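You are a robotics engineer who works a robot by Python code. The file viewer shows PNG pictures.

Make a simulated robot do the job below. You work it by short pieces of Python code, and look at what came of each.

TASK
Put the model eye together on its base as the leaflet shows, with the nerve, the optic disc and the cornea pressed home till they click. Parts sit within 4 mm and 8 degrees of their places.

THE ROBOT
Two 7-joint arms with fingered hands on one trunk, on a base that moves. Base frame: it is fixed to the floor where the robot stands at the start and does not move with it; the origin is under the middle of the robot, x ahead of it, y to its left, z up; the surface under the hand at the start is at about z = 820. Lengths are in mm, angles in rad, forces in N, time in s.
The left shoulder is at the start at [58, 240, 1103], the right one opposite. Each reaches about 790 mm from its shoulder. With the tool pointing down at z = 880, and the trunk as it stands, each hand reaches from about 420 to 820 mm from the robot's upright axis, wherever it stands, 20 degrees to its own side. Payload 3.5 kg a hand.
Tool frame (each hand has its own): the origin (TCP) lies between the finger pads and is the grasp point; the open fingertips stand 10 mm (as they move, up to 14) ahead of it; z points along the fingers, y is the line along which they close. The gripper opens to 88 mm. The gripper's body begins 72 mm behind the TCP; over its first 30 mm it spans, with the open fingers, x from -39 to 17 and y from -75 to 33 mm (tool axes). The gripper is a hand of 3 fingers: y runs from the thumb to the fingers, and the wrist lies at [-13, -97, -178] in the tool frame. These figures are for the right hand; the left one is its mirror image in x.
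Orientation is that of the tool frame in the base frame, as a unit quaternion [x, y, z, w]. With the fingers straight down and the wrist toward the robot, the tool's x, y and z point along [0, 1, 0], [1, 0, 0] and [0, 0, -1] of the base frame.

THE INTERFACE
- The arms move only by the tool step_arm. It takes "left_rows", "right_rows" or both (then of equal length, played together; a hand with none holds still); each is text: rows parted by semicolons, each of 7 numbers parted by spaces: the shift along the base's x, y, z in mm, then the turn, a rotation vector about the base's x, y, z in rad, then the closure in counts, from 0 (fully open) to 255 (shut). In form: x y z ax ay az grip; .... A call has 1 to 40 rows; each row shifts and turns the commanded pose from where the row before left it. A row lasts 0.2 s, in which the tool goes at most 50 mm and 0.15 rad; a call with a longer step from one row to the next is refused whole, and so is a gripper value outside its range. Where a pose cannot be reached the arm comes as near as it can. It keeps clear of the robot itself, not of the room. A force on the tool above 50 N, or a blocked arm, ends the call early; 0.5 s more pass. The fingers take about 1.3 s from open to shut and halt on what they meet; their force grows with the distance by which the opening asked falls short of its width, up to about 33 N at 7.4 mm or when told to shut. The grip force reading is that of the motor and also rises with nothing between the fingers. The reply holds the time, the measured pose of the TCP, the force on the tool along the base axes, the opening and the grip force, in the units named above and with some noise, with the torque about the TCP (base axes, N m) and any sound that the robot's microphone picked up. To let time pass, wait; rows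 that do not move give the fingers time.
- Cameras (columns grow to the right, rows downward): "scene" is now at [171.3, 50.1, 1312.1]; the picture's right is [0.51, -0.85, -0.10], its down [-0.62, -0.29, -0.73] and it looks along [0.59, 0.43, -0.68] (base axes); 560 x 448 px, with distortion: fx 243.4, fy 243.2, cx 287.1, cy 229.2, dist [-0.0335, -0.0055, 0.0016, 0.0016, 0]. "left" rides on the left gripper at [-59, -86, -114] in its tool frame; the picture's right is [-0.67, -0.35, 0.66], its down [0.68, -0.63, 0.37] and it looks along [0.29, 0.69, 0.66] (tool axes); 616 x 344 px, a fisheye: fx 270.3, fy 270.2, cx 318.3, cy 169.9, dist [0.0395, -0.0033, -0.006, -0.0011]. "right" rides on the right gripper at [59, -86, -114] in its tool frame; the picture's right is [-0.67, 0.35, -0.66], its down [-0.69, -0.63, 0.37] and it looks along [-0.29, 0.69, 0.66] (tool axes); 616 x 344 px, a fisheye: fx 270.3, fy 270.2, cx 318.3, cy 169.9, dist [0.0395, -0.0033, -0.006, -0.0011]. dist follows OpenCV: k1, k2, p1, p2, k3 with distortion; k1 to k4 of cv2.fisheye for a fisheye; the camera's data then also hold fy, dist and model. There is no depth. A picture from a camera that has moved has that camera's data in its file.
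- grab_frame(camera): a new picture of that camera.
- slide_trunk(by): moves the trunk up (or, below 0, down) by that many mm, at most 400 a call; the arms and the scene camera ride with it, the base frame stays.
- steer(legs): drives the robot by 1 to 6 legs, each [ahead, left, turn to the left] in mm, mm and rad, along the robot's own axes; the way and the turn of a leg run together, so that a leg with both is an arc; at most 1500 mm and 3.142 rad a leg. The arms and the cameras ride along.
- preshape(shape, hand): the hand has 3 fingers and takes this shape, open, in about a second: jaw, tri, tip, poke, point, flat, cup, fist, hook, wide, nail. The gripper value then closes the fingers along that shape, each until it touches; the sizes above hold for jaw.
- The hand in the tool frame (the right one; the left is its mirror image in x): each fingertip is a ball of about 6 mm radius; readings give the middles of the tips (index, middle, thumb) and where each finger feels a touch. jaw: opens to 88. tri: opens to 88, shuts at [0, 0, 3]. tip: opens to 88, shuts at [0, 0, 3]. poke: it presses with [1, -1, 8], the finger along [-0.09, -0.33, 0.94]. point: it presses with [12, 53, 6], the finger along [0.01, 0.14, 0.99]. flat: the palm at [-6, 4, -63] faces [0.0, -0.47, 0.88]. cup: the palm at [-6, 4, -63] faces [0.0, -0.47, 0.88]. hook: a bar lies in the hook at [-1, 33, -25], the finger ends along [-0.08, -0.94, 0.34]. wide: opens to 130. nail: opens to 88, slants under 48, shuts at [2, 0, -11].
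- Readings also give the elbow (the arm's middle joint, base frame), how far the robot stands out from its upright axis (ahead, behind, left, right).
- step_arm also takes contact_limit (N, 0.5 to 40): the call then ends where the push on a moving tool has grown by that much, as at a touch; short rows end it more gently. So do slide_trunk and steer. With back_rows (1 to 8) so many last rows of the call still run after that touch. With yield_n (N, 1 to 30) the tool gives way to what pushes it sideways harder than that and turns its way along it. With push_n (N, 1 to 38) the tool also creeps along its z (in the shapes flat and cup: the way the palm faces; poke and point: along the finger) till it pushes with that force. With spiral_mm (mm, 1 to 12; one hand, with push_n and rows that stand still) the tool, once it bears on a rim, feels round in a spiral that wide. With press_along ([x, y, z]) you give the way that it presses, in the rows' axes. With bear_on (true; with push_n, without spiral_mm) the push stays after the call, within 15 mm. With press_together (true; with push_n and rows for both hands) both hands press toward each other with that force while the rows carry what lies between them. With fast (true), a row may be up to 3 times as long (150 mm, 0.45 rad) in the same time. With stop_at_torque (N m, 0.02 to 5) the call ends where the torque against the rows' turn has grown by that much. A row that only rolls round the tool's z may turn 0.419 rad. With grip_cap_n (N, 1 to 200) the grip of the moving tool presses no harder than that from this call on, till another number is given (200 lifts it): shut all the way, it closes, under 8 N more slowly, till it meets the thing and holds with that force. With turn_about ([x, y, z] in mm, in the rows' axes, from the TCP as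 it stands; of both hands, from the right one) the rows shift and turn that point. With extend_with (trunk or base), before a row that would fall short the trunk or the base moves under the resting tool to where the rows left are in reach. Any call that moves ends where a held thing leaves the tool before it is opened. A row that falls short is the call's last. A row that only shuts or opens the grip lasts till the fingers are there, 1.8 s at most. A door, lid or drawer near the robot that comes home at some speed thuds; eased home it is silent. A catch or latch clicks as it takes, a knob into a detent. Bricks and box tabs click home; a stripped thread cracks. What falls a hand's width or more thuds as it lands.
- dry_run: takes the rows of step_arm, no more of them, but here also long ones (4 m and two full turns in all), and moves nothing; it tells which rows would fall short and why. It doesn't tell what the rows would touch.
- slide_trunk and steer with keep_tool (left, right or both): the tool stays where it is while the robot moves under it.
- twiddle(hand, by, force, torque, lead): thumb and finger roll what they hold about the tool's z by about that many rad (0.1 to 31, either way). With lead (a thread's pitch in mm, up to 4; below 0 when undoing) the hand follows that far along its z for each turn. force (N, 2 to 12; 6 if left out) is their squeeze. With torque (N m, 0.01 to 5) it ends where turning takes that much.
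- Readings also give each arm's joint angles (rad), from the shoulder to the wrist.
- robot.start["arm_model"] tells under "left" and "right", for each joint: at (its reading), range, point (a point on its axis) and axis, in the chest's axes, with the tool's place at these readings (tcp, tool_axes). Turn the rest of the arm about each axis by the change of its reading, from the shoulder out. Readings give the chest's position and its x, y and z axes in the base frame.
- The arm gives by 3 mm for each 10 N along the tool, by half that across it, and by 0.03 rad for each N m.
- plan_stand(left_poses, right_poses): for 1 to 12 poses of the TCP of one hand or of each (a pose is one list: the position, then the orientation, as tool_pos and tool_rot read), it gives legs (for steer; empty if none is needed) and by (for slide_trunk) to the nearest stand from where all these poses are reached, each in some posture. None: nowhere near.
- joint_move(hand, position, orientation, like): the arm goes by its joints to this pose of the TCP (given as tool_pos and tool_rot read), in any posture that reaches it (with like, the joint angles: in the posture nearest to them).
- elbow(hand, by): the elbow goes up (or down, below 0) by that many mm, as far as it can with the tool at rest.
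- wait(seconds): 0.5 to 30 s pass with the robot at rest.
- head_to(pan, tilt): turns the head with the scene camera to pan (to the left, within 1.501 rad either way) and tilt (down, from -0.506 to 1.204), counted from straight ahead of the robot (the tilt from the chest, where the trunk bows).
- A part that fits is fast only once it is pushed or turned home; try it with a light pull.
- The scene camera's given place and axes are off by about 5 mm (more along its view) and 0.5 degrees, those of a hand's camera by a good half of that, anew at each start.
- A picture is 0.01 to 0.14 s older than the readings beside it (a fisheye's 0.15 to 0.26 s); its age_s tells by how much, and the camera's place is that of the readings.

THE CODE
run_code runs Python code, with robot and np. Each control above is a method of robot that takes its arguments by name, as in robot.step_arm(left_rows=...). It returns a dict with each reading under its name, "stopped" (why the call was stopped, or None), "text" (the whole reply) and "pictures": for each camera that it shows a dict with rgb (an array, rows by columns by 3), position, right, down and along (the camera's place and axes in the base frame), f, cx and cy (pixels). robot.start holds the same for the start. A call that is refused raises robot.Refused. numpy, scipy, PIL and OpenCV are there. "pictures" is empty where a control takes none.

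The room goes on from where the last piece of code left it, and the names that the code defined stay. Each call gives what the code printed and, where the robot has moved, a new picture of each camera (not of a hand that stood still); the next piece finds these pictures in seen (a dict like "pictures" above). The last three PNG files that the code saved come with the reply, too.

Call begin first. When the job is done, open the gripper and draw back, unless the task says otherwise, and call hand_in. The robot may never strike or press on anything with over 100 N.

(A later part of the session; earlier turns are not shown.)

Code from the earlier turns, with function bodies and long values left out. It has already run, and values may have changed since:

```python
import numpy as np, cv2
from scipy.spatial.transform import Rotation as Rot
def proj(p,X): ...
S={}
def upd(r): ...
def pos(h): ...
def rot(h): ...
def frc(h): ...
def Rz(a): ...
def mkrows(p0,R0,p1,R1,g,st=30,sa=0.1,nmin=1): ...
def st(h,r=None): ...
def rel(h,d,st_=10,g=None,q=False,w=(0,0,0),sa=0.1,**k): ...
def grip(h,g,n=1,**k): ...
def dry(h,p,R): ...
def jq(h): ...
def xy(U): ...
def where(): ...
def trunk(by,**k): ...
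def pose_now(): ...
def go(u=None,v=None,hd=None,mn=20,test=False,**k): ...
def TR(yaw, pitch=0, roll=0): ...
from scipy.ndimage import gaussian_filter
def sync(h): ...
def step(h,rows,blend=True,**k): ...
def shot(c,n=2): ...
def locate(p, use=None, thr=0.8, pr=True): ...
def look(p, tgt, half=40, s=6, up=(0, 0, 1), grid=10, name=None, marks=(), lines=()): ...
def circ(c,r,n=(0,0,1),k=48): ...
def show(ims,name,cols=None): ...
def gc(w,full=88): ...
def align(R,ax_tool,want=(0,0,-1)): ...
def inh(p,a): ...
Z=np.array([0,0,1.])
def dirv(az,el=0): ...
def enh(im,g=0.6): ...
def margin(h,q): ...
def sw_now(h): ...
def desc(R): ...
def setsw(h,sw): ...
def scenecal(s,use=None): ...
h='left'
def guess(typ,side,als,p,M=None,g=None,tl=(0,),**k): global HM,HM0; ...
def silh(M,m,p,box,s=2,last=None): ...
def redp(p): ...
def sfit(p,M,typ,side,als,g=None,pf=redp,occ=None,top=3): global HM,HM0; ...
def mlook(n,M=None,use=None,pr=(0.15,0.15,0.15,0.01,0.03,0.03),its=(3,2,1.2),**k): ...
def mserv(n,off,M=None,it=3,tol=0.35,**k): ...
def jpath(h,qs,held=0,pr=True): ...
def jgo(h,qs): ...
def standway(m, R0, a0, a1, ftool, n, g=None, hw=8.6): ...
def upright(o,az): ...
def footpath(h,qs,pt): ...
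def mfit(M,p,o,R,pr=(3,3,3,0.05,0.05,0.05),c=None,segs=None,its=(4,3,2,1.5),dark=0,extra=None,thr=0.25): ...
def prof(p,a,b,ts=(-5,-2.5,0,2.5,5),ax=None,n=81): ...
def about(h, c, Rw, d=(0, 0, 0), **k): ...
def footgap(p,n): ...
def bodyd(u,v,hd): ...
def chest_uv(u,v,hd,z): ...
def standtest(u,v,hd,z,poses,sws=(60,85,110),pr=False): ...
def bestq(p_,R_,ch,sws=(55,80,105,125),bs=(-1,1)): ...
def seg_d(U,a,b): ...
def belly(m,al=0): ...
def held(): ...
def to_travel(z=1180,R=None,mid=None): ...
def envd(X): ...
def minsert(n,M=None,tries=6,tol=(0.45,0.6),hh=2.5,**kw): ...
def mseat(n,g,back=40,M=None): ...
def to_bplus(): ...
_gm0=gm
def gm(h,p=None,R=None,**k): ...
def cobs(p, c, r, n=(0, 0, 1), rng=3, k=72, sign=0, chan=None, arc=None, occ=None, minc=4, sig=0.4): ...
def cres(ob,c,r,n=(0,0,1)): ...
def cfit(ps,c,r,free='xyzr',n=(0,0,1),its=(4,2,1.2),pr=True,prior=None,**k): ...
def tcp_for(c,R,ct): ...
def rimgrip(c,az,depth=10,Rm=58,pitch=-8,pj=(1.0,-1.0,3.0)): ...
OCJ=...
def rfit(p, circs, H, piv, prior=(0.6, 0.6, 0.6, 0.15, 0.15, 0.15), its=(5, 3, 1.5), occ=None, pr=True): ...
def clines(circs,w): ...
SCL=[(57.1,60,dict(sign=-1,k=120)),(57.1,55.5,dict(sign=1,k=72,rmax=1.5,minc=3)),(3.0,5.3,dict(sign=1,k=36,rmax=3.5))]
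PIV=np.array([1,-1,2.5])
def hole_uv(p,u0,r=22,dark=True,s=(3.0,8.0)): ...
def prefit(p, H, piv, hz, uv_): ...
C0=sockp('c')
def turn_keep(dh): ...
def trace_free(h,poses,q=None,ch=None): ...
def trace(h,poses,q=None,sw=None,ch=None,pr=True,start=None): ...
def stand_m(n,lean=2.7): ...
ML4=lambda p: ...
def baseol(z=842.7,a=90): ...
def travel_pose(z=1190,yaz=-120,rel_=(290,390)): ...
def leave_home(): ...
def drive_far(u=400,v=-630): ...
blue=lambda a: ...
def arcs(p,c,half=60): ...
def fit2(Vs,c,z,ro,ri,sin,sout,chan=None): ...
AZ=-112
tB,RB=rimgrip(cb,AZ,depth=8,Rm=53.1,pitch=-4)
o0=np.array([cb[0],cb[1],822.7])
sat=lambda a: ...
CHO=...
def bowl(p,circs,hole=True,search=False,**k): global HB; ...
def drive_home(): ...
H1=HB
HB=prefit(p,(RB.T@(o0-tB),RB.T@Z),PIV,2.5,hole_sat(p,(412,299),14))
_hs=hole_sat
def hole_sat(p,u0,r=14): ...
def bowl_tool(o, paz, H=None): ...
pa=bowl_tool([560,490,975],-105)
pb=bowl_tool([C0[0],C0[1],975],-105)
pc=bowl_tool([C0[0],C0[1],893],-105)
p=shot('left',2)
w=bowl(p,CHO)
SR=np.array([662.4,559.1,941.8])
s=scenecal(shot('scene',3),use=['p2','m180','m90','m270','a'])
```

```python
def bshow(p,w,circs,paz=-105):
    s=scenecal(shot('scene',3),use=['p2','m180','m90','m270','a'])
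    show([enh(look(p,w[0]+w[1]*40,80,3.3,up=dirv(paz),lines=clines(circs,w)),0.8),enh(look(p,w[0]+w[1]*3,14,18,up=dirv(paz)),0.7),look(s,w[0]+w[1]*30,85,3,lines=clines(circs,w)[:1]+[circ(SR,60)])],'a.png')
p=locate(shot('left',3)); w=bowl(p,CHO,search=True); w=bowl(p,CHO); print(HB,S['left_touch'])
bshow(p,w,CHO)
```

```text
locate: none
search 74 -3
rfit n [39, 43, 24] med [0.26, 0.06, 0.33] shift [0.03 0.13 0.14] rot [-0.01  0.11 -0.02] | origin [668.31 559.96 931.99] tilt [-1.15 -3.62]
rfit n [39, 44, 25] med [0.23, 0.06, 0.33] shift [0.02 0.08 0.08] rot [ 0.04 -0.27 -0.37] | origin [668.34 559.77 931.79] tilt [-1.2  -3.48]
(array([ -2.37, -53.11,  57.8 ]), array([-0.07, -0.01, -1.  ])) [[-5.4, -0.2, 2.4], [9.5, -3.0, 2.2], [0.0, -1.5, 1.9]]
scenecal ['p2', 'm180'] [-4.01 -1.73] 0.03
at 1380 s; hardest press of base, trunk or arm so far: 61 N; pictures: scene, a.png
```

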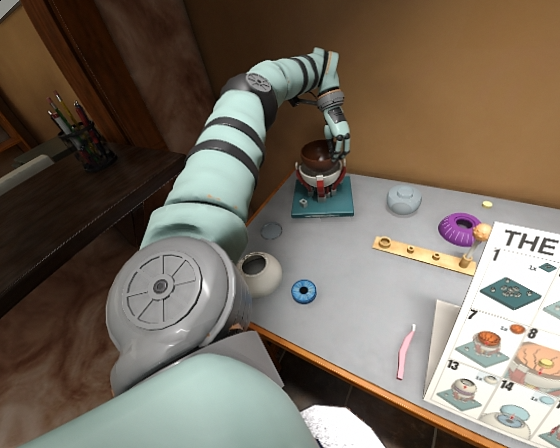

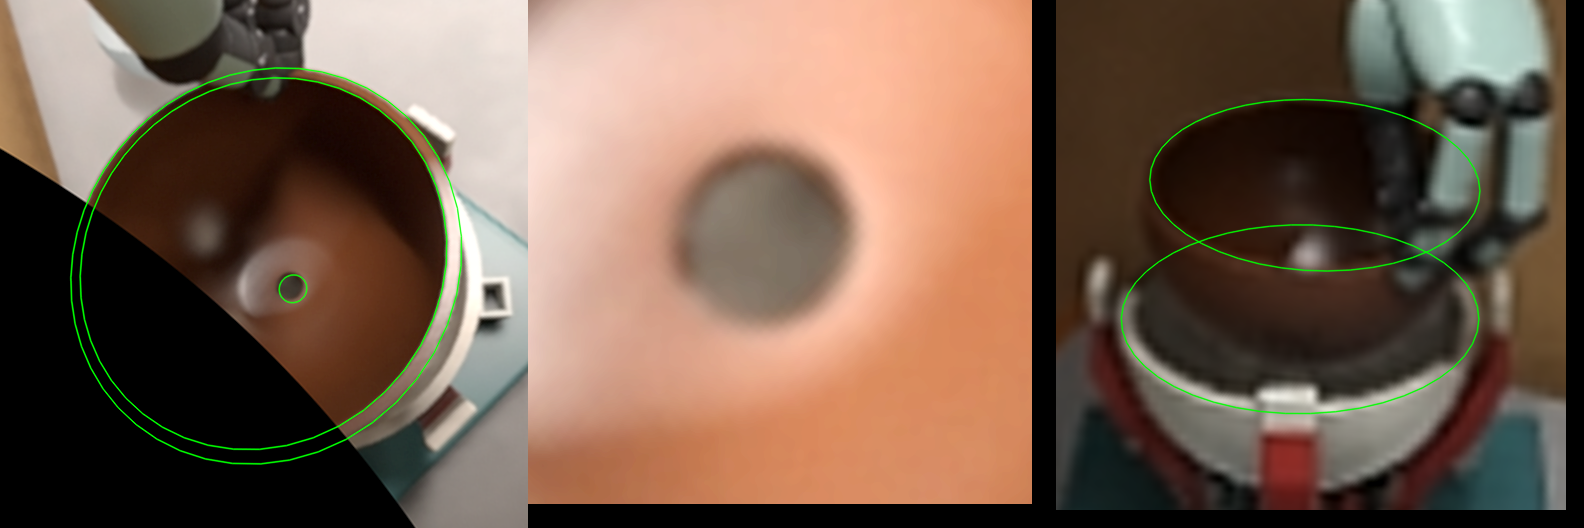

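```python
def bserv(o,circs,it=3,tol=0.7,atol=1.2,**k):
    o=np.array(o,float)
    for i in range(it+1):
        p=shot('left',2); w=bowl(p,circs,**k); e=o-w[0]; a=np.degrees(np.arccos(min(1,w[1][2])))
        if (np.linalg.norm(e[:2])<tol and abs(e[2])<1.5 and a<atol) or i==it: break
        ax=np.cross(w[1],Z); Rw=Rot.from_rotvec(ax).as_matrix() if a>atol*0.7 else np.eye(3)
        about('left',w[0],Rw,e)
    return p,w
p,w=bserv([C0[0],C0[1],920],CHO,it=2); p,w=bserv([C0[0],C0[1],906.5],CHO,it=3); print(S['left_force'] if 'left_force' in S else frc(h)); bshow(p,w,CHO)
```

```text
rfit n [39, 44, 27] med [0.34, 0.06, 0.22] shift [0.01 0.02 0.07] rot [-0.14  0.08 -0.48] | origin [667.62 559.79 931.51] tilt [-1.05 -3.31]
rfit n [22, 55, 14] med [0.21, 0.13, 0.39] shift [ 0.03  0.39 -0.25] rot [-1.17  1.16  1.36] | origin [665.65 558.84 920.33] tilt [-1.93  0.46]
rfit n [45, 45, 18] med [0.29, 0.16, 0.68] shift [0.02 0.04 0.18] rot [-2.77  0.2   0.61] | origin [660.25 555.61 916.01] tilt [1.92 3.41]
rfit n [34, 57, 11] med [0.21, 0.19, 0.43] shift [ 0.02  0.31 -0.06] rot [-0.71  3.65 -0.48] | origin [664.28 555.83 917.85] tilt [-2.52  3.11]
rfit n [38, 4, 22] med [0.1, 0.74, 0.28] shift [-0.16  0.75 -0.54] rot [ 5.62  1.66 -2.55] | origin [676.36 559.79 916.5 ] tilt [-10.63  -4.4 ]
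rfit n [37, 12, 15] med [0.15, 0.33, 0.38] shift [-0.33  0.93 -0.67] rot [ 2.79  3.41 -1.3 ] | origin [671.49 557.31 917.74] tilt [-14.28  -4.03]
rfit n [24, 33, 3] med [0.33, 0.23, 0.95] shift [ 0.16 -0.16  0.33] rot [-1.18  1.11 -1.43] | origin [664.52 555.39 918.37] tilt [-15.64  -4.38]
[ 1.4  0.4 -0.2]
scenecal ['p2'] [-3.7  -1.92] 0.0
at 1391 s; hardest press of base, trunk or arm so far: 61 N; pictures: scene, left, a.png
```

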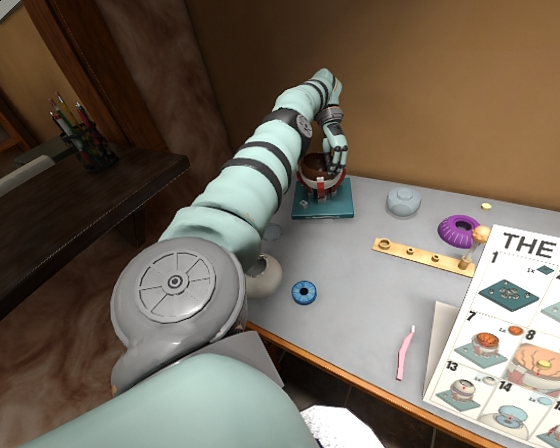

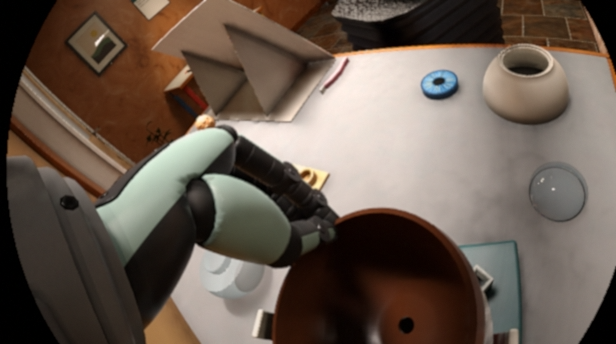

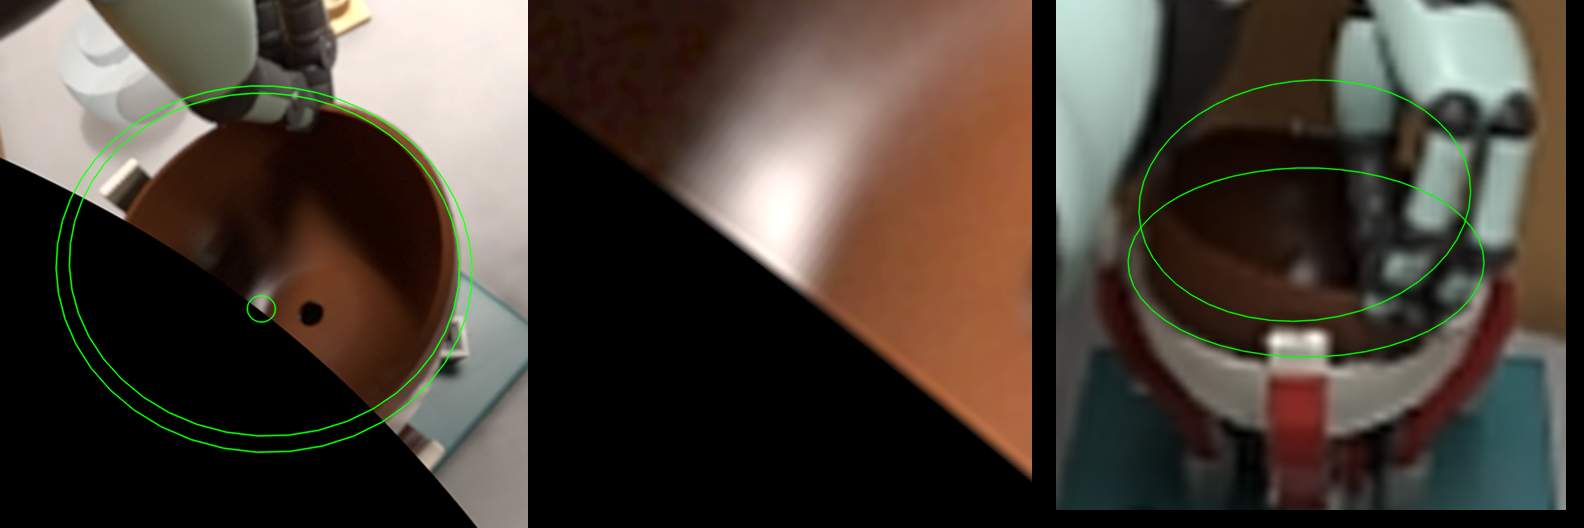

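```python
where(); print(desc(rot(h)),sw_now(h),S['left_touch'])
def hole_any(p,u0,r=14):
    # a disc that lacks the bowl's red, but is no highlight
    a=p['rgb'].astype(np.float32); g=np.log(a[...,0]-a[...,2]+12+np.maximum(0,a[...,2]-a[...,0])); ring=lambda s0,s1:gaussian_filter(g,s0)-gaussian_filter(g,s1)
    k=np.zeros((27,27),np.float32); yy,xx=np.mgrid[-13:14,-13:14]; rr=np.hypot(xx,yy); best=None
    inner=cv2.filter2D(g,-1,((rr<5.5)/(rr<5.5).sum()).astype(np.float32)); outs=[]
    for t in range(8):
        m=(np.hypot(xx-10.5*np.cos(t*np.pi/4),yy-10.5*np.sin(t*np.pi/4))<2.2); outs.append(cv2.filter2D(g,-1,(m/m.sum()).astype(np.float32)))
    sc=np.sort(outs,0)[1]-inner; u0=np.round(u0).astype(int); y0=max(0,u0[1]-r); x0=u0[0]-r
    w=sc[y0:u0[1]+r,x0:u0[0]+r]; j=np.unravel_index(w.argmax(),w.shape); hole_any.score=w.max(); return np.array([x0+j[1],y0+j[0]],float)
hole_sat=hole_any
print(hole_any(p,(395,320),25),hole_any.score)
redc=lambda a:a[...,0]-a[...,2]
CHO[2]=(2.5,5.3,dict(sign=1,k=36,rmax=2.5,chan=redc,minc=2))
HB=prefit(p,(np.array([-2.4,-53.1,57.8]),np.array([-0.07,-0.01,-1.])/np.linalg.norm([-0.07,-0.01,-1.])),PIV,2.5,np.array([406,325.]))
w=bowl(p,CHO,search=True); w=bowl(p,CHO); print(HB); bshow(p,w,CHO)
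```

```text
robot uv [ 31.28 198.86] hd -29.8 chest [24.0, 193.6, 1119.1] [0.1654, -0.0612, 0.9843] out [603.0, 251.0, 666.0, 346.0] trunk [-194.0, 260.0]
left uv [697.14 402.04 962.2 ] elb [ 515.29  418.58 1138.5 ] [ 1.62  1.1  -2.36  0.29 -1.36  2.86 -0.28] {'ledge': 211, 'lwall': 399, 'bwall': 45, 'door': 801, 'leaf': 230, 'easel': 330, 'table': 204, 'sclera2': 191, 'vit': 202, 'cil': 323, 'gland': 323, 'eye': 81, 'm270': 71, 'm0': 84, 'ret': 631, 'm90': 97, 'm180': 85}
right uv [-78.63 -97.   397.3 ] elb [-187.12   28.    862.6 ] [-0.48  0.08  0.    1.08 -0.26  0.04  0.26] {'ledge': 609, 'lwall': 840, 'bwall': 858, 'door': 864, 'leaf': 382, 'easel': 413, 'table': 364, 'sclera2': 606, 'vit': 765, 'cil': 695, 'gland': 592, 'eye': 810, 'm270': 845, 'm0': 918, 'ret': 746, 'm90': 870, 'm180': 792}
y az -116 z az 167 el -75 152.37710048332477 [[-4.3, -2.0, 2.1], [8.6, -2.5, 2.7], [1.4, -2.0, 2.1]]
[406. 325.] 1.504358
search 76 9
rfit n [42, 36, 36] med [0.26, 0.18, 0.41] shift [0.01 0.16 0.45] rot [0.21 0.1  0.04] | origin [646.54 560.8  908.26] tilt [ 8.49 -9.01]
rfit n [41, 36, 36] med [0.23, 0.18, 0.4] shift [0.01 0.18 0.36] rot [-0.08  0.07 -0.03] | origin [646.58 560.61 907.95] tilt [ 8.32 -9.  ]
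(array([  6.13, -60.93,  50.64]), array([-0.05,  0.14, -0.99]))
scenecal ['p2'] [-3.7  -1.96] 0.0
at 1392 s; hardest press of base, trunk or arm so far: 61 N; pictures: scene, a.png
```

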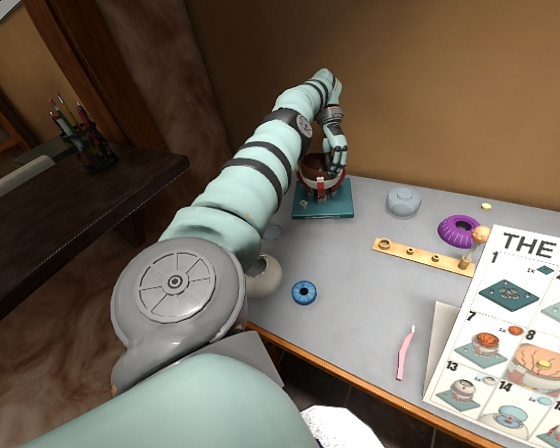

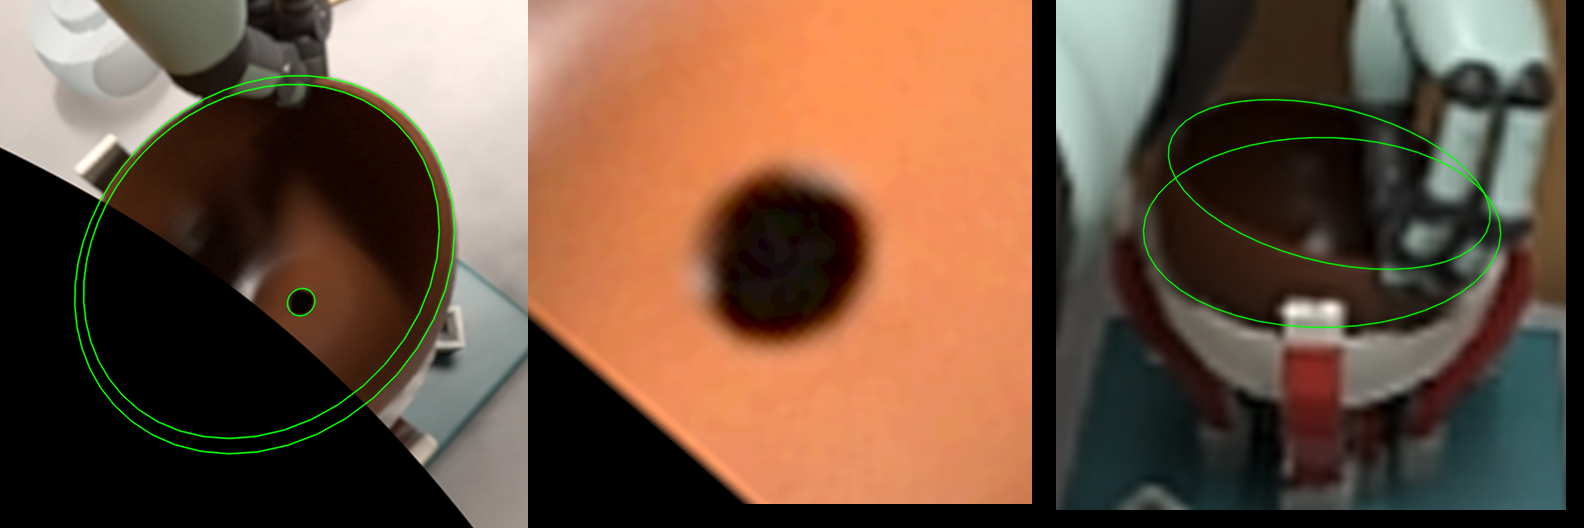

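```python
sync(h); tgt=np.array([645,504.8,990.]); Rg_=pb[1]
print(dry(h,tgt,Rg_)[:200])
rows=mkrows(pos(h),rot(h),tgt,Rg_,255,4,0.025); r=step(h,rows,contact_limit=5); st(h,r); print(jq(h),sw_now(h))
if sw_now(h)>130: setsw(h,120); sync(h)
p=shot('left',3); HB=prefit(p,HB,PIV,2.5,hole_any(p,proj(p,inh(p,HB[0]+HB[1]*2.5)),30)); w=bowl(p,CHO,search=True); w=bowl(p,CHO); print(HB,hole_any.score); bshow(p,w,CHO)
```

```text
every row is in reach
left fingertips at the last pose, as now bent (base frame): [[640.0, 505.0, 988.0], [652.0, 500.0, 986.0], [646.0, 507.0, 989.0]]
left p=[645.6 504.6 989.6] F=[-0.9 -1.2  0.1] T=[-0.03  0.03 -0.02] open=0.1 ff=25.0
[ 1.85  1.37 -2.07  0.78 -1.22  2.11  0.46] 125.95011516768716
search 87 -15
rfit n [44, 46, 36] med [0.09, 0.12, 0.19] shift [-0.03 -0.08 -0.13] rot [-0.07 -0.02  0.04] | origin [664.19 560.71 935.93] tilt [-5.49 -3.55]
rfit n [44, 46, 36] med [0.11, 0.15, 0.2] shift [-0.02 -0.05 -0.1 ] rot [-0.08 -0.11 -0.01] | origin [664.14 560.71 935.98] tilt [-5.4  -3.51]
(array([ -1.38, -52.25,  59.73]), array([-0.14, -0.02, -0.99])) 0.6244199
scenecal ['p2'] [-3.82 -1.67] 0.0
at 1396 s; hardest press of base, trunk or arm so far: 61 N; pictures: scene, left, a.png
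```

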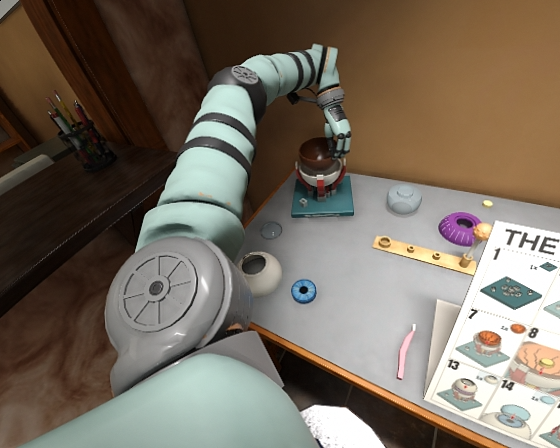

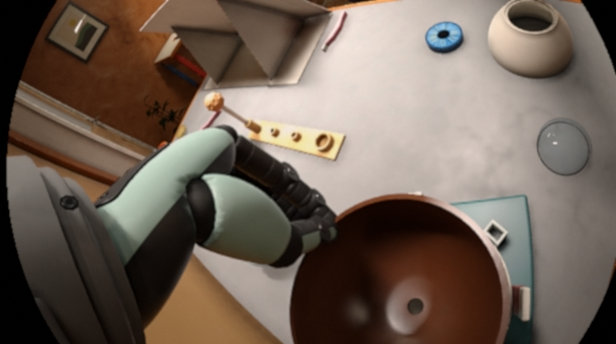

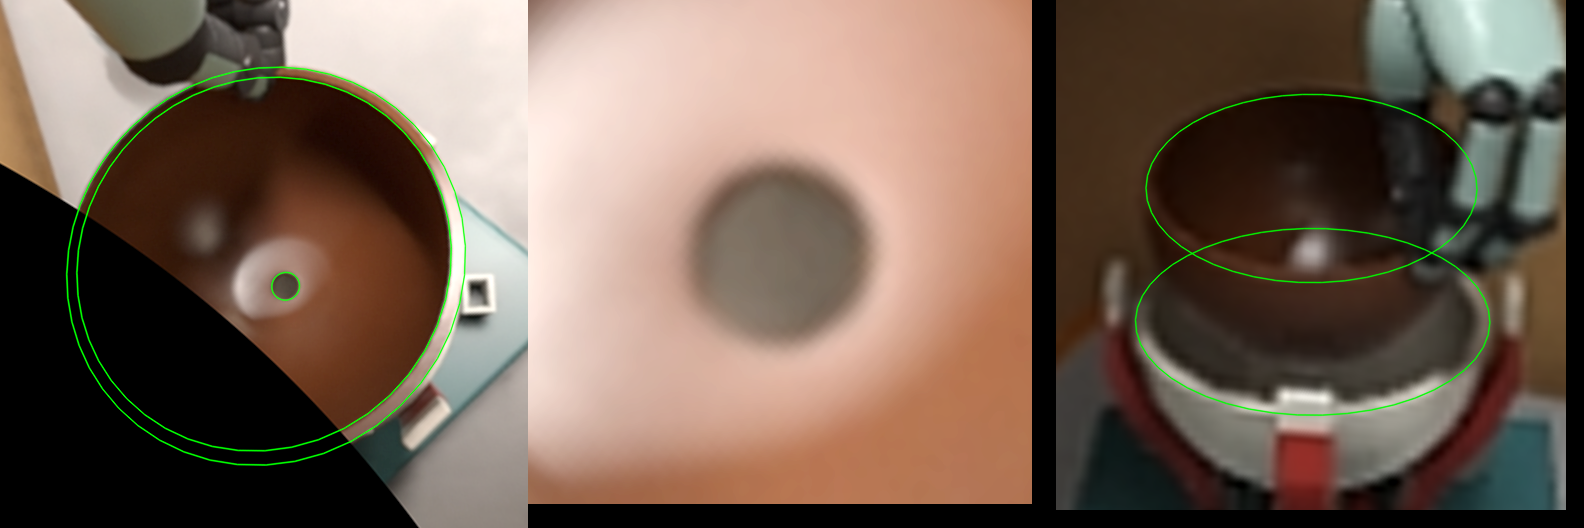

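```python
def nudge(du,dv):
    a=pose_now(); assert min(bodyd(a[0]+du,a[1]+dv,a[2]).values())>=8; d=Rz(a[2])[:2,:2].T@np.array([du,dv])
    r=upd(robot.steer(legs=[[float(d[0]),float(d[1]),0]],keep_tool='left')); print(r['stopped'],pose_now()); sync(h)
nudge(12,15)
def score(p,w,cs):
    sc=[]
    for z,r,kw in cs:
        ob=cobs(p,w[0]+w[1]*z,r,w[1],1.3,occ=OCJ,**{k_:v for k_,v in kw.items() if k_!='rmax'}); sc.append(int((abs(cres(ob,w[0]+w[1]*z,r,w[1]))<0.6).sum()) if ob else 0)
    return sc
def bserv(o,circs,it=3,tol=0.7,atol=1.5,need=(55,15),**k):
    o=np.array(o,float)
    for i in range(it+1):
        p=shot('left',2); w=bowl(p,circs,search=True,**k); sc=score(p,w,circs); print('   score',sc,'hole %.2f'%hole_any.score,jq(h)[[3,5]])
        if sc[0]+sc[1]<need[0] or sc[-1]<need[1]: print('weak fit'); break
        e=o-w[0]; a=np.degrees(np.arccos(min(1,w[1][2])))
        if (np.linalg.norm(e[:2])<tol and abs(e[2])<1.5 and a<atol) or i==it: break
        ax=np.cross(w[1],Z)*min(1,4/a); Rw=Rot.from_rotvec(ax).as_matrix() if a>atol*0.7 else np.eye(3)
        if np.linalg.norm(e[:2])>8: print('far off'); break
        about('left',w[0],Rw,e,contact_limit=4)
        if margin(h,jq(h)).min()<0.2: print('joint margin',jq(h)); break
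    return p,w
p,w=bserv([C0[0],C0[1],925],CHO,it=3); bshow(p,w,CHO)
```

```text
None [ 43.01 213.5  -29.62]
search 86 6
rfit n [50, 44, 36] med [0.15, 0.18, 0.1] shift [-0.   -0.01 -0.02] rot [-0.01 -0.    0.01] | origin [662.9  561.04 935.89] tilt [-1.54 -4.68]
   score [42, 44, 33] hole 0.87 [0.92 2.01]
search 84 -9
rfit n [43, 45, 33] med [0.11, 0.1, 0.26] shift [-0.03 -0.07 -0.13] rot [-0.08 -0.07  0.04] | origin [664.32 559.44 925.77] tilt [-2.95 -0.47]
   score [39, 45, 27] hole 0.90 [0.85 2.07]
search 85 -3
rfit n [42, 45, 36] med [0.1, 0.1, 0.23] shift [ 0.  0. -0.] rot [-0.01  0.   -0.  ] | origin [662.21 560.11 925.62] tilt [ 0.36 -0.45]
   score [40, 45, 36] hole 0.85 [0.73 2.21]
search 86 -6
rfit n [43, 45, 36] med [0.11, 0.08, 0.23] shift [-0.   -0.01 -0.01] rot [-0.02  0.01  0.01] | origin [663.39 558.76 924.89] tilt [ 0.34 -0.27]
   score [41, 45, 35] hole 0.97 [0.72 2.21]
scenecal ['p2'] [-4.12 -1.84] 0.0
at 1402 s; hardest press of base, trunk or arm so far: 61 N; pictures: scene, right, left, a.png
```

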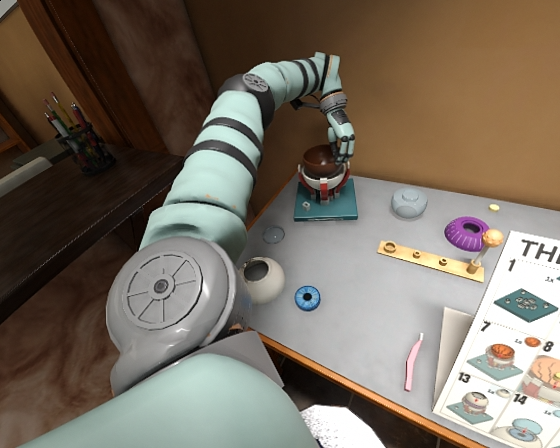

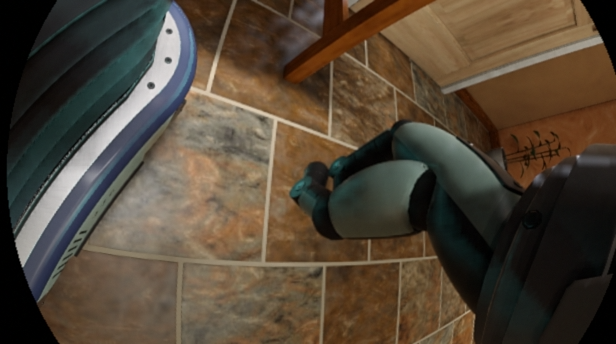

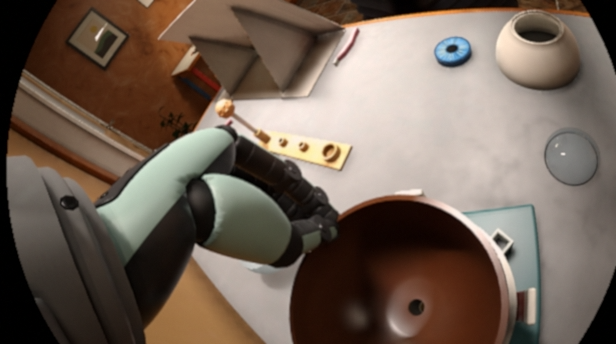

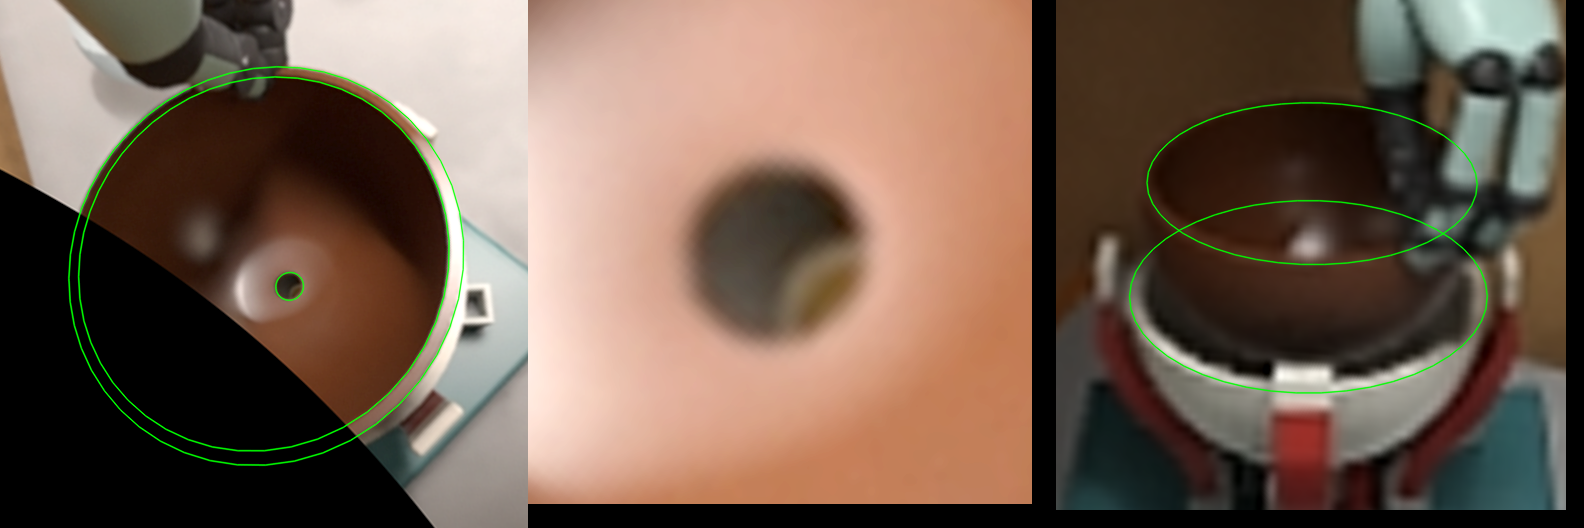

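```python
r=rel(h,[-0.4,0.3,-20],st_=3,contact_limit=3.5)
p=shot('left',3); w=bowl(p,CHO,hole=False,prior=(0.3,0.3,0.3,.03,.03,.03))
pin=np.array([C0[0],C0[1],902.])
def holeview(p,w,circs,paz=-105): show([enh(look(p,w[0]+w[1]*40,80,3.3,up=dirv(paz),lines=clines(circs,w)),0.8),enh(look(p,w[0]+w[1]*3,14,18,up=dirv(paz)),0.7),enh(look(p,w[0]+w[1]*3,14,18,up=dirv(paz),lines=clines(circs,w)+[circ(pin,4.0)]),0.7)],'a.png')
holeview(p,w,CHO)
```

```text
left p=[647.4 506.1 962.5] F=[-0.9  0.4 -0.3] T=[0. 0. 0.] open=0.1 ff=24.9
rfit n [32, 46] med [0.15, 0.09] shift [-0.03 -0.15 -0.14] rot [ 0.45 -0.73  0.11] | origin [661.19 559.04 905.65] tilt [ 0.79 -1.08]
at 1405 s; hardest press of base, trunk or arm so far: 61 N; pictures: scene, left, a.png
```

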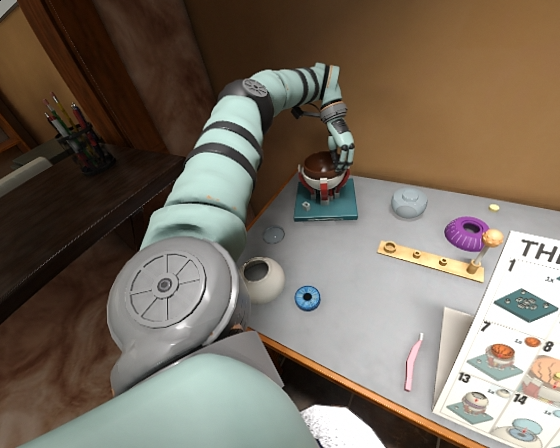

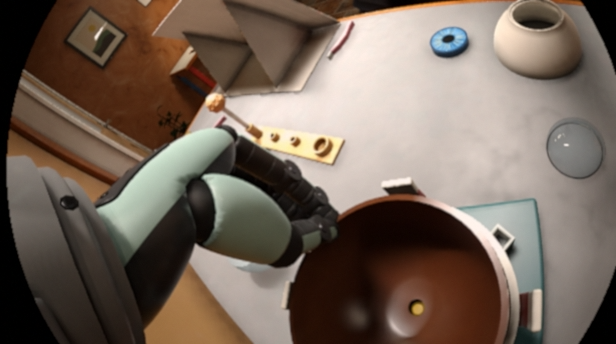

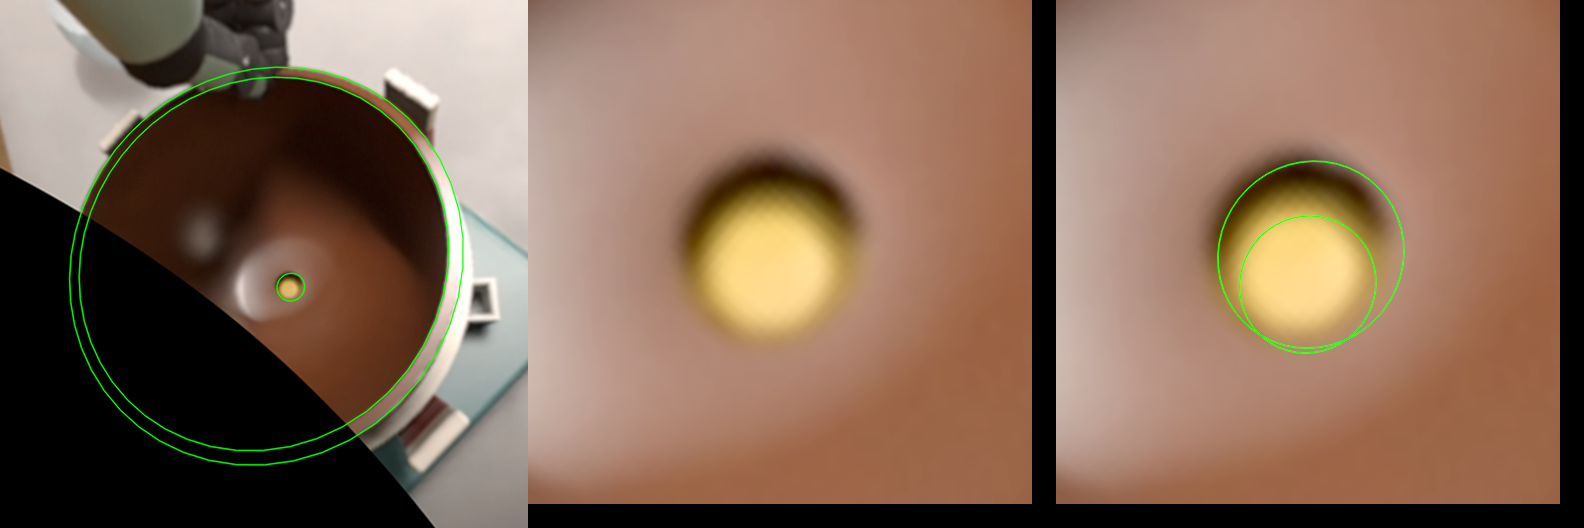

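```python
import inspect
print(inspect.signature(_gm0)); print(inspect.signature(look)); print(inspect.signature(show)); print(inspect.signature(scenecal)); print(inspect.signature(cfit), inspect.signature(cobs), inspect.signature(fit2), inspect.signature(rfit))
print(CHO, SCL, C0, pin, SR)
p=shot('left',2); w=bowl(p,CHO,hole=False); print(w)
bshow(p,w,CHO)
```

```text
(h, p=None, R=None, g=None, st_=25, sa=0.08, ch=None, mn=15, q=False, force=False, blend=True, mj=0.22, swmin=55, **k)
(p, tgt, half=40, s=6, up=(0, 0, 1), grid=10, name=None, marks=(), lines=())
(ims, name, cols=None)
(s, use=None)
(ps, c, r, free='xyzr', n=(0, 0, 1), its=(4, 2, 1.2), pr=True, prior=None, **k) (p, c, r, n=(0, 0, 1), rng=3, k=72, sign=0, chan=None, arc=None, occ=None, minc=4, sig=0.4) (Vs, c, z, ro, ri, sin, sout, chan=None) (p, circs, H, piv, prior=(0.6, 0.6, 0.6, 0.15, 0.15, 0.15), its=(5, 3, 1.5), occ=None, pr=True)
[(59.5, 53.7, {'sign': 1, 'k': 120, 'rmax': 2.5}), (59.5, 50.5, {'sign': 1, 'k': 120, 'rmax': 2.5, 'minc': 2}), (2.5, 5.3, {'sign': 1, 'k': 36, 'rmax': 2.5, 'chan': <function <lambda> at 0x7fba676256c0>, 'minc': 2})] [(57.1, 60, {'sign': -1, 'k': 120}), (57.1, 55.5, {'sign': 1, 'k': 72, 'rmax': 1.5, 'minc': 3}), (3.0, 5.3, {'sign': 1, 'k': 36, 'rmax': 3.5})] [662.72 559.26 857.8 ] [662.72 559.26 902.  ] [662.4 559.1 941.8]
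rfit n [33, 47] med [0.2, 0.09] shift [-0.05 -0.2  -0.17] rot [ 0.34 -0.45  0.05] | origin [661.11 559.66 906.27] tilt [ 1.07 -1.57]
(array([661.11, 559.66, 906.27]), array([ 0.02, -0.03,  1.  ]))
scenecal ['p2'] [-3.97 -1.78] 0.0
at 1406 s; hardest press of base, trunk or arm so far: 61 N; pictures: scene, a.png
```

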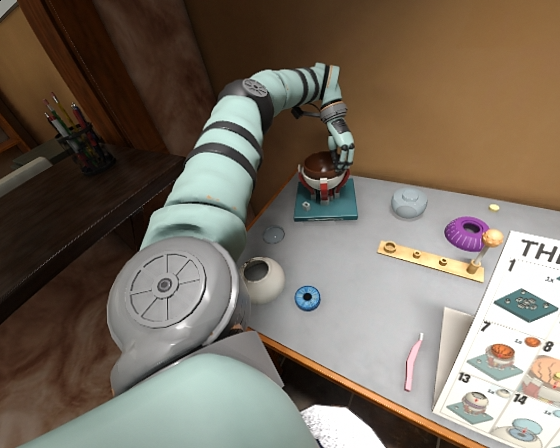

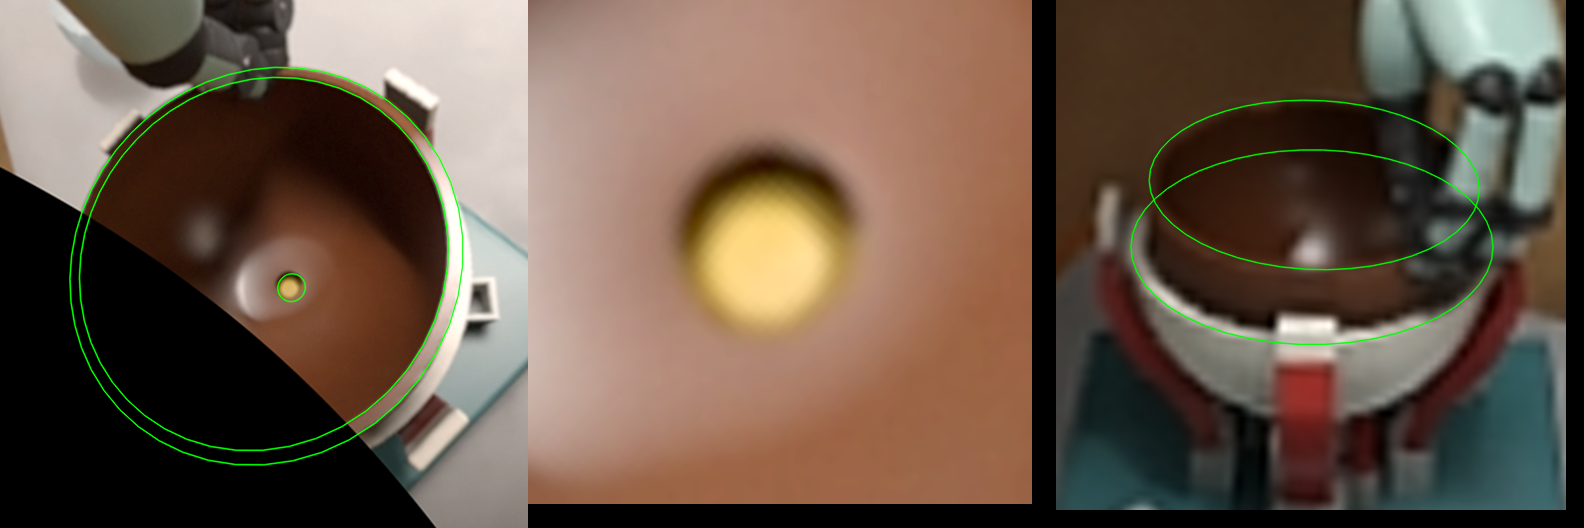

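```python
r=rel(h,(0.6,-0.2,-7),st_=1.5,contact_limit=3.5)
p=shot('left',2); w=bowl(p,CHO,hole=False); print(w)
bshow(p,w,CHO)
```

```text
left p=[648.7 506.9 955.6] F=[ 0.   0.  -0.2] T=[-0.05  0.04  0.04] open=0.1 ff=24.8
rfit n [36, 46] med [0.35, 0.07] shift [ 0.03  0.2  -0.04] rot [-0.87  0.33  0.17] | origin [662.31 559.73 898.76] tilt [ 1.1  -0.52]
(array([662.31, 559.73, 898.76]), array([ 0.02, -0.01,  1.  ]))
scenecal ['p2'] [-4.06 -1.8 ] 0.0
at 1408 s; hardest press of base, trunk or arm so far: 61 N; pictures: scene, left, a.png
```

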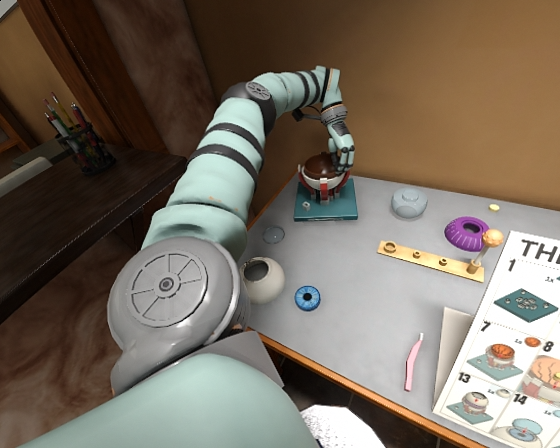

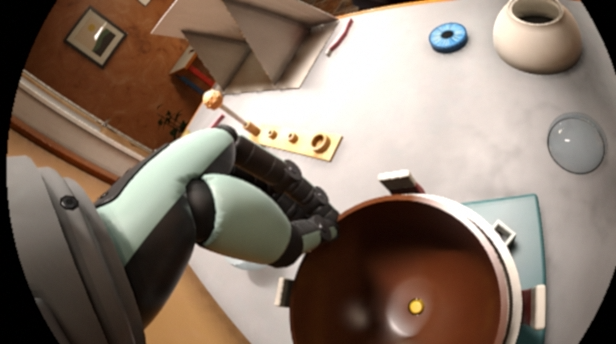

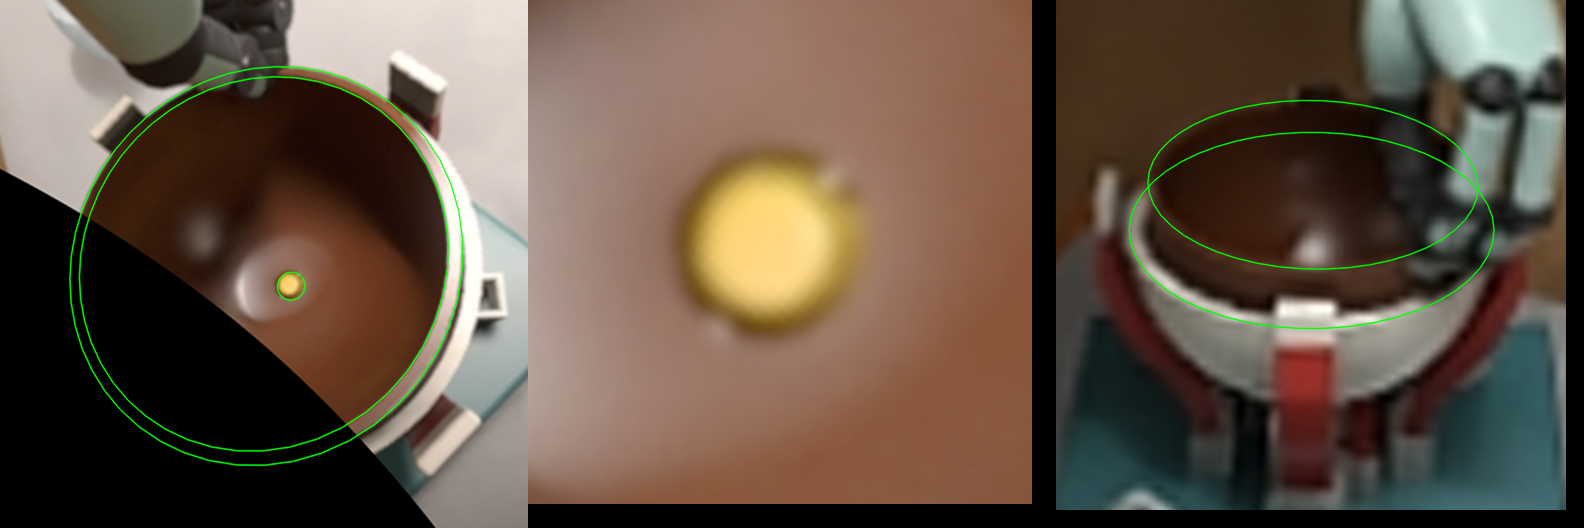

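```python
r=rel(h,(0,0,-3.5),st_=1.2,contact_limit=3.5); print(r['text'][-600:])
p=shot('left',2); w=bowl(p,CHO,hole=False); print(w)
bshow(p,w,CHO)
```

```text
left p=[648.6 504.7 950.5] F=[-0.4  0.5 -0.8] T=[-0.04 -0.01  0.03] open=0.1 ff=24.5
t_fingertips: [[4.3, -4.3, -48.1], [-8.1, -6.5, -47.9], [16.8, 14.3, -15.8]]
right_joint angles: [-0.499, 0.086, -0.009, 1.114, -0.246, 0.019, 0.269]
right_elbow: [-184.3, 12.1, 857.3]
left joints allow a turn about the tool's z of: [0.175, -1.571]
trunk travel left (down, up): [-193.0, 262.0]
robot x, y, heading: [9.1, 217.6, -0.36]
stands out: [593.0, 248.0, 645.0, 346.0]
chest position: [33.6, 209.9, 1114.3]
chest axes: [[0.9196, -0.3479, -0.1823], [0.3536, 0.9354, -0.0012], [0.171, -0.0633, 0.9832]]
head pan, tilt: [1.0, 0.7]
hardest press of base, trunk or arm so far: 61 N
stops so far: 2
rfit n [38, 47] med [0.26, 0.06] shift [0.03 0.14 0.09] rot [-0.1   0.24 -0.11] | origin [662.55 558.08 893.38] tilt [ 0.97 -0.41]
(array([662.55, 558.08, 893.38]), array([ 0.02, -0.01,  1.  ]))
scenecal ['p2'] [-4.15 -1.8 ] 0.0
at 1410 s; hardest press of base, trunk or arm so far: 61 N; pictures: scene, left, a.png
```

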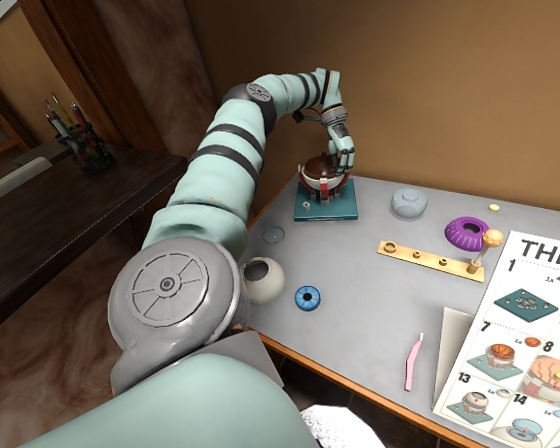

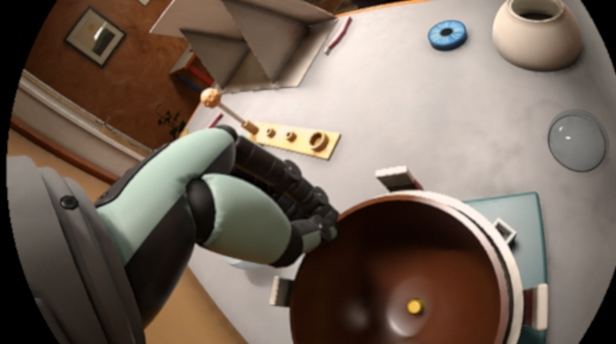

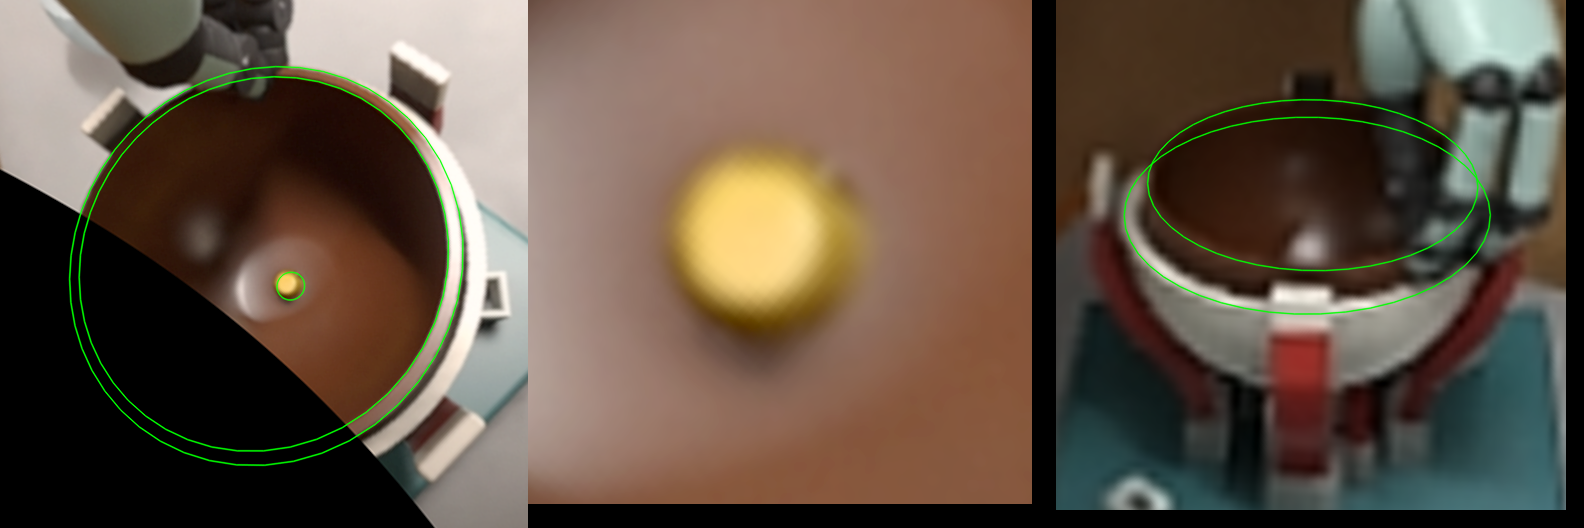

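```python
r=grip(h,gc(12),2); print(r.get('sound'), r['stopped'])
r=grip(h,gc(20),2,grip_cap_n=200)
p=shot('left',2); s=scenecal(shot('scene',3),use=['p2'])
show([enh(look(p,SR,85,3.3,up=dirv(-105),lines=[circ((*SR[:2],947.5),53.7),circ(SR,60)]),0.8),look(s,SR-20*Z,85,3.3,lines=[circ((*SR[:2],947.5),53.7),circ(SR,60)])],'a.png')
```

```text
left p=[648.7 504.6 950.8] F=[ 0.2 -0.5 -0.1] T=[-0.01  0.02  0.03] open=11.2 ff=0.0
None None
left p=[648.7 504.6 950.8] F=[ 0.3  0.3 -0.8] T=[0.02 0.01 0.01] open=19.2 ff=0.2
scenecal ['p2'] [-3.97 -1.92] 0.0
at 1414 s; hardest press of base, trunk or arm so far: 61 N; pictures: scene, left, a.png
```

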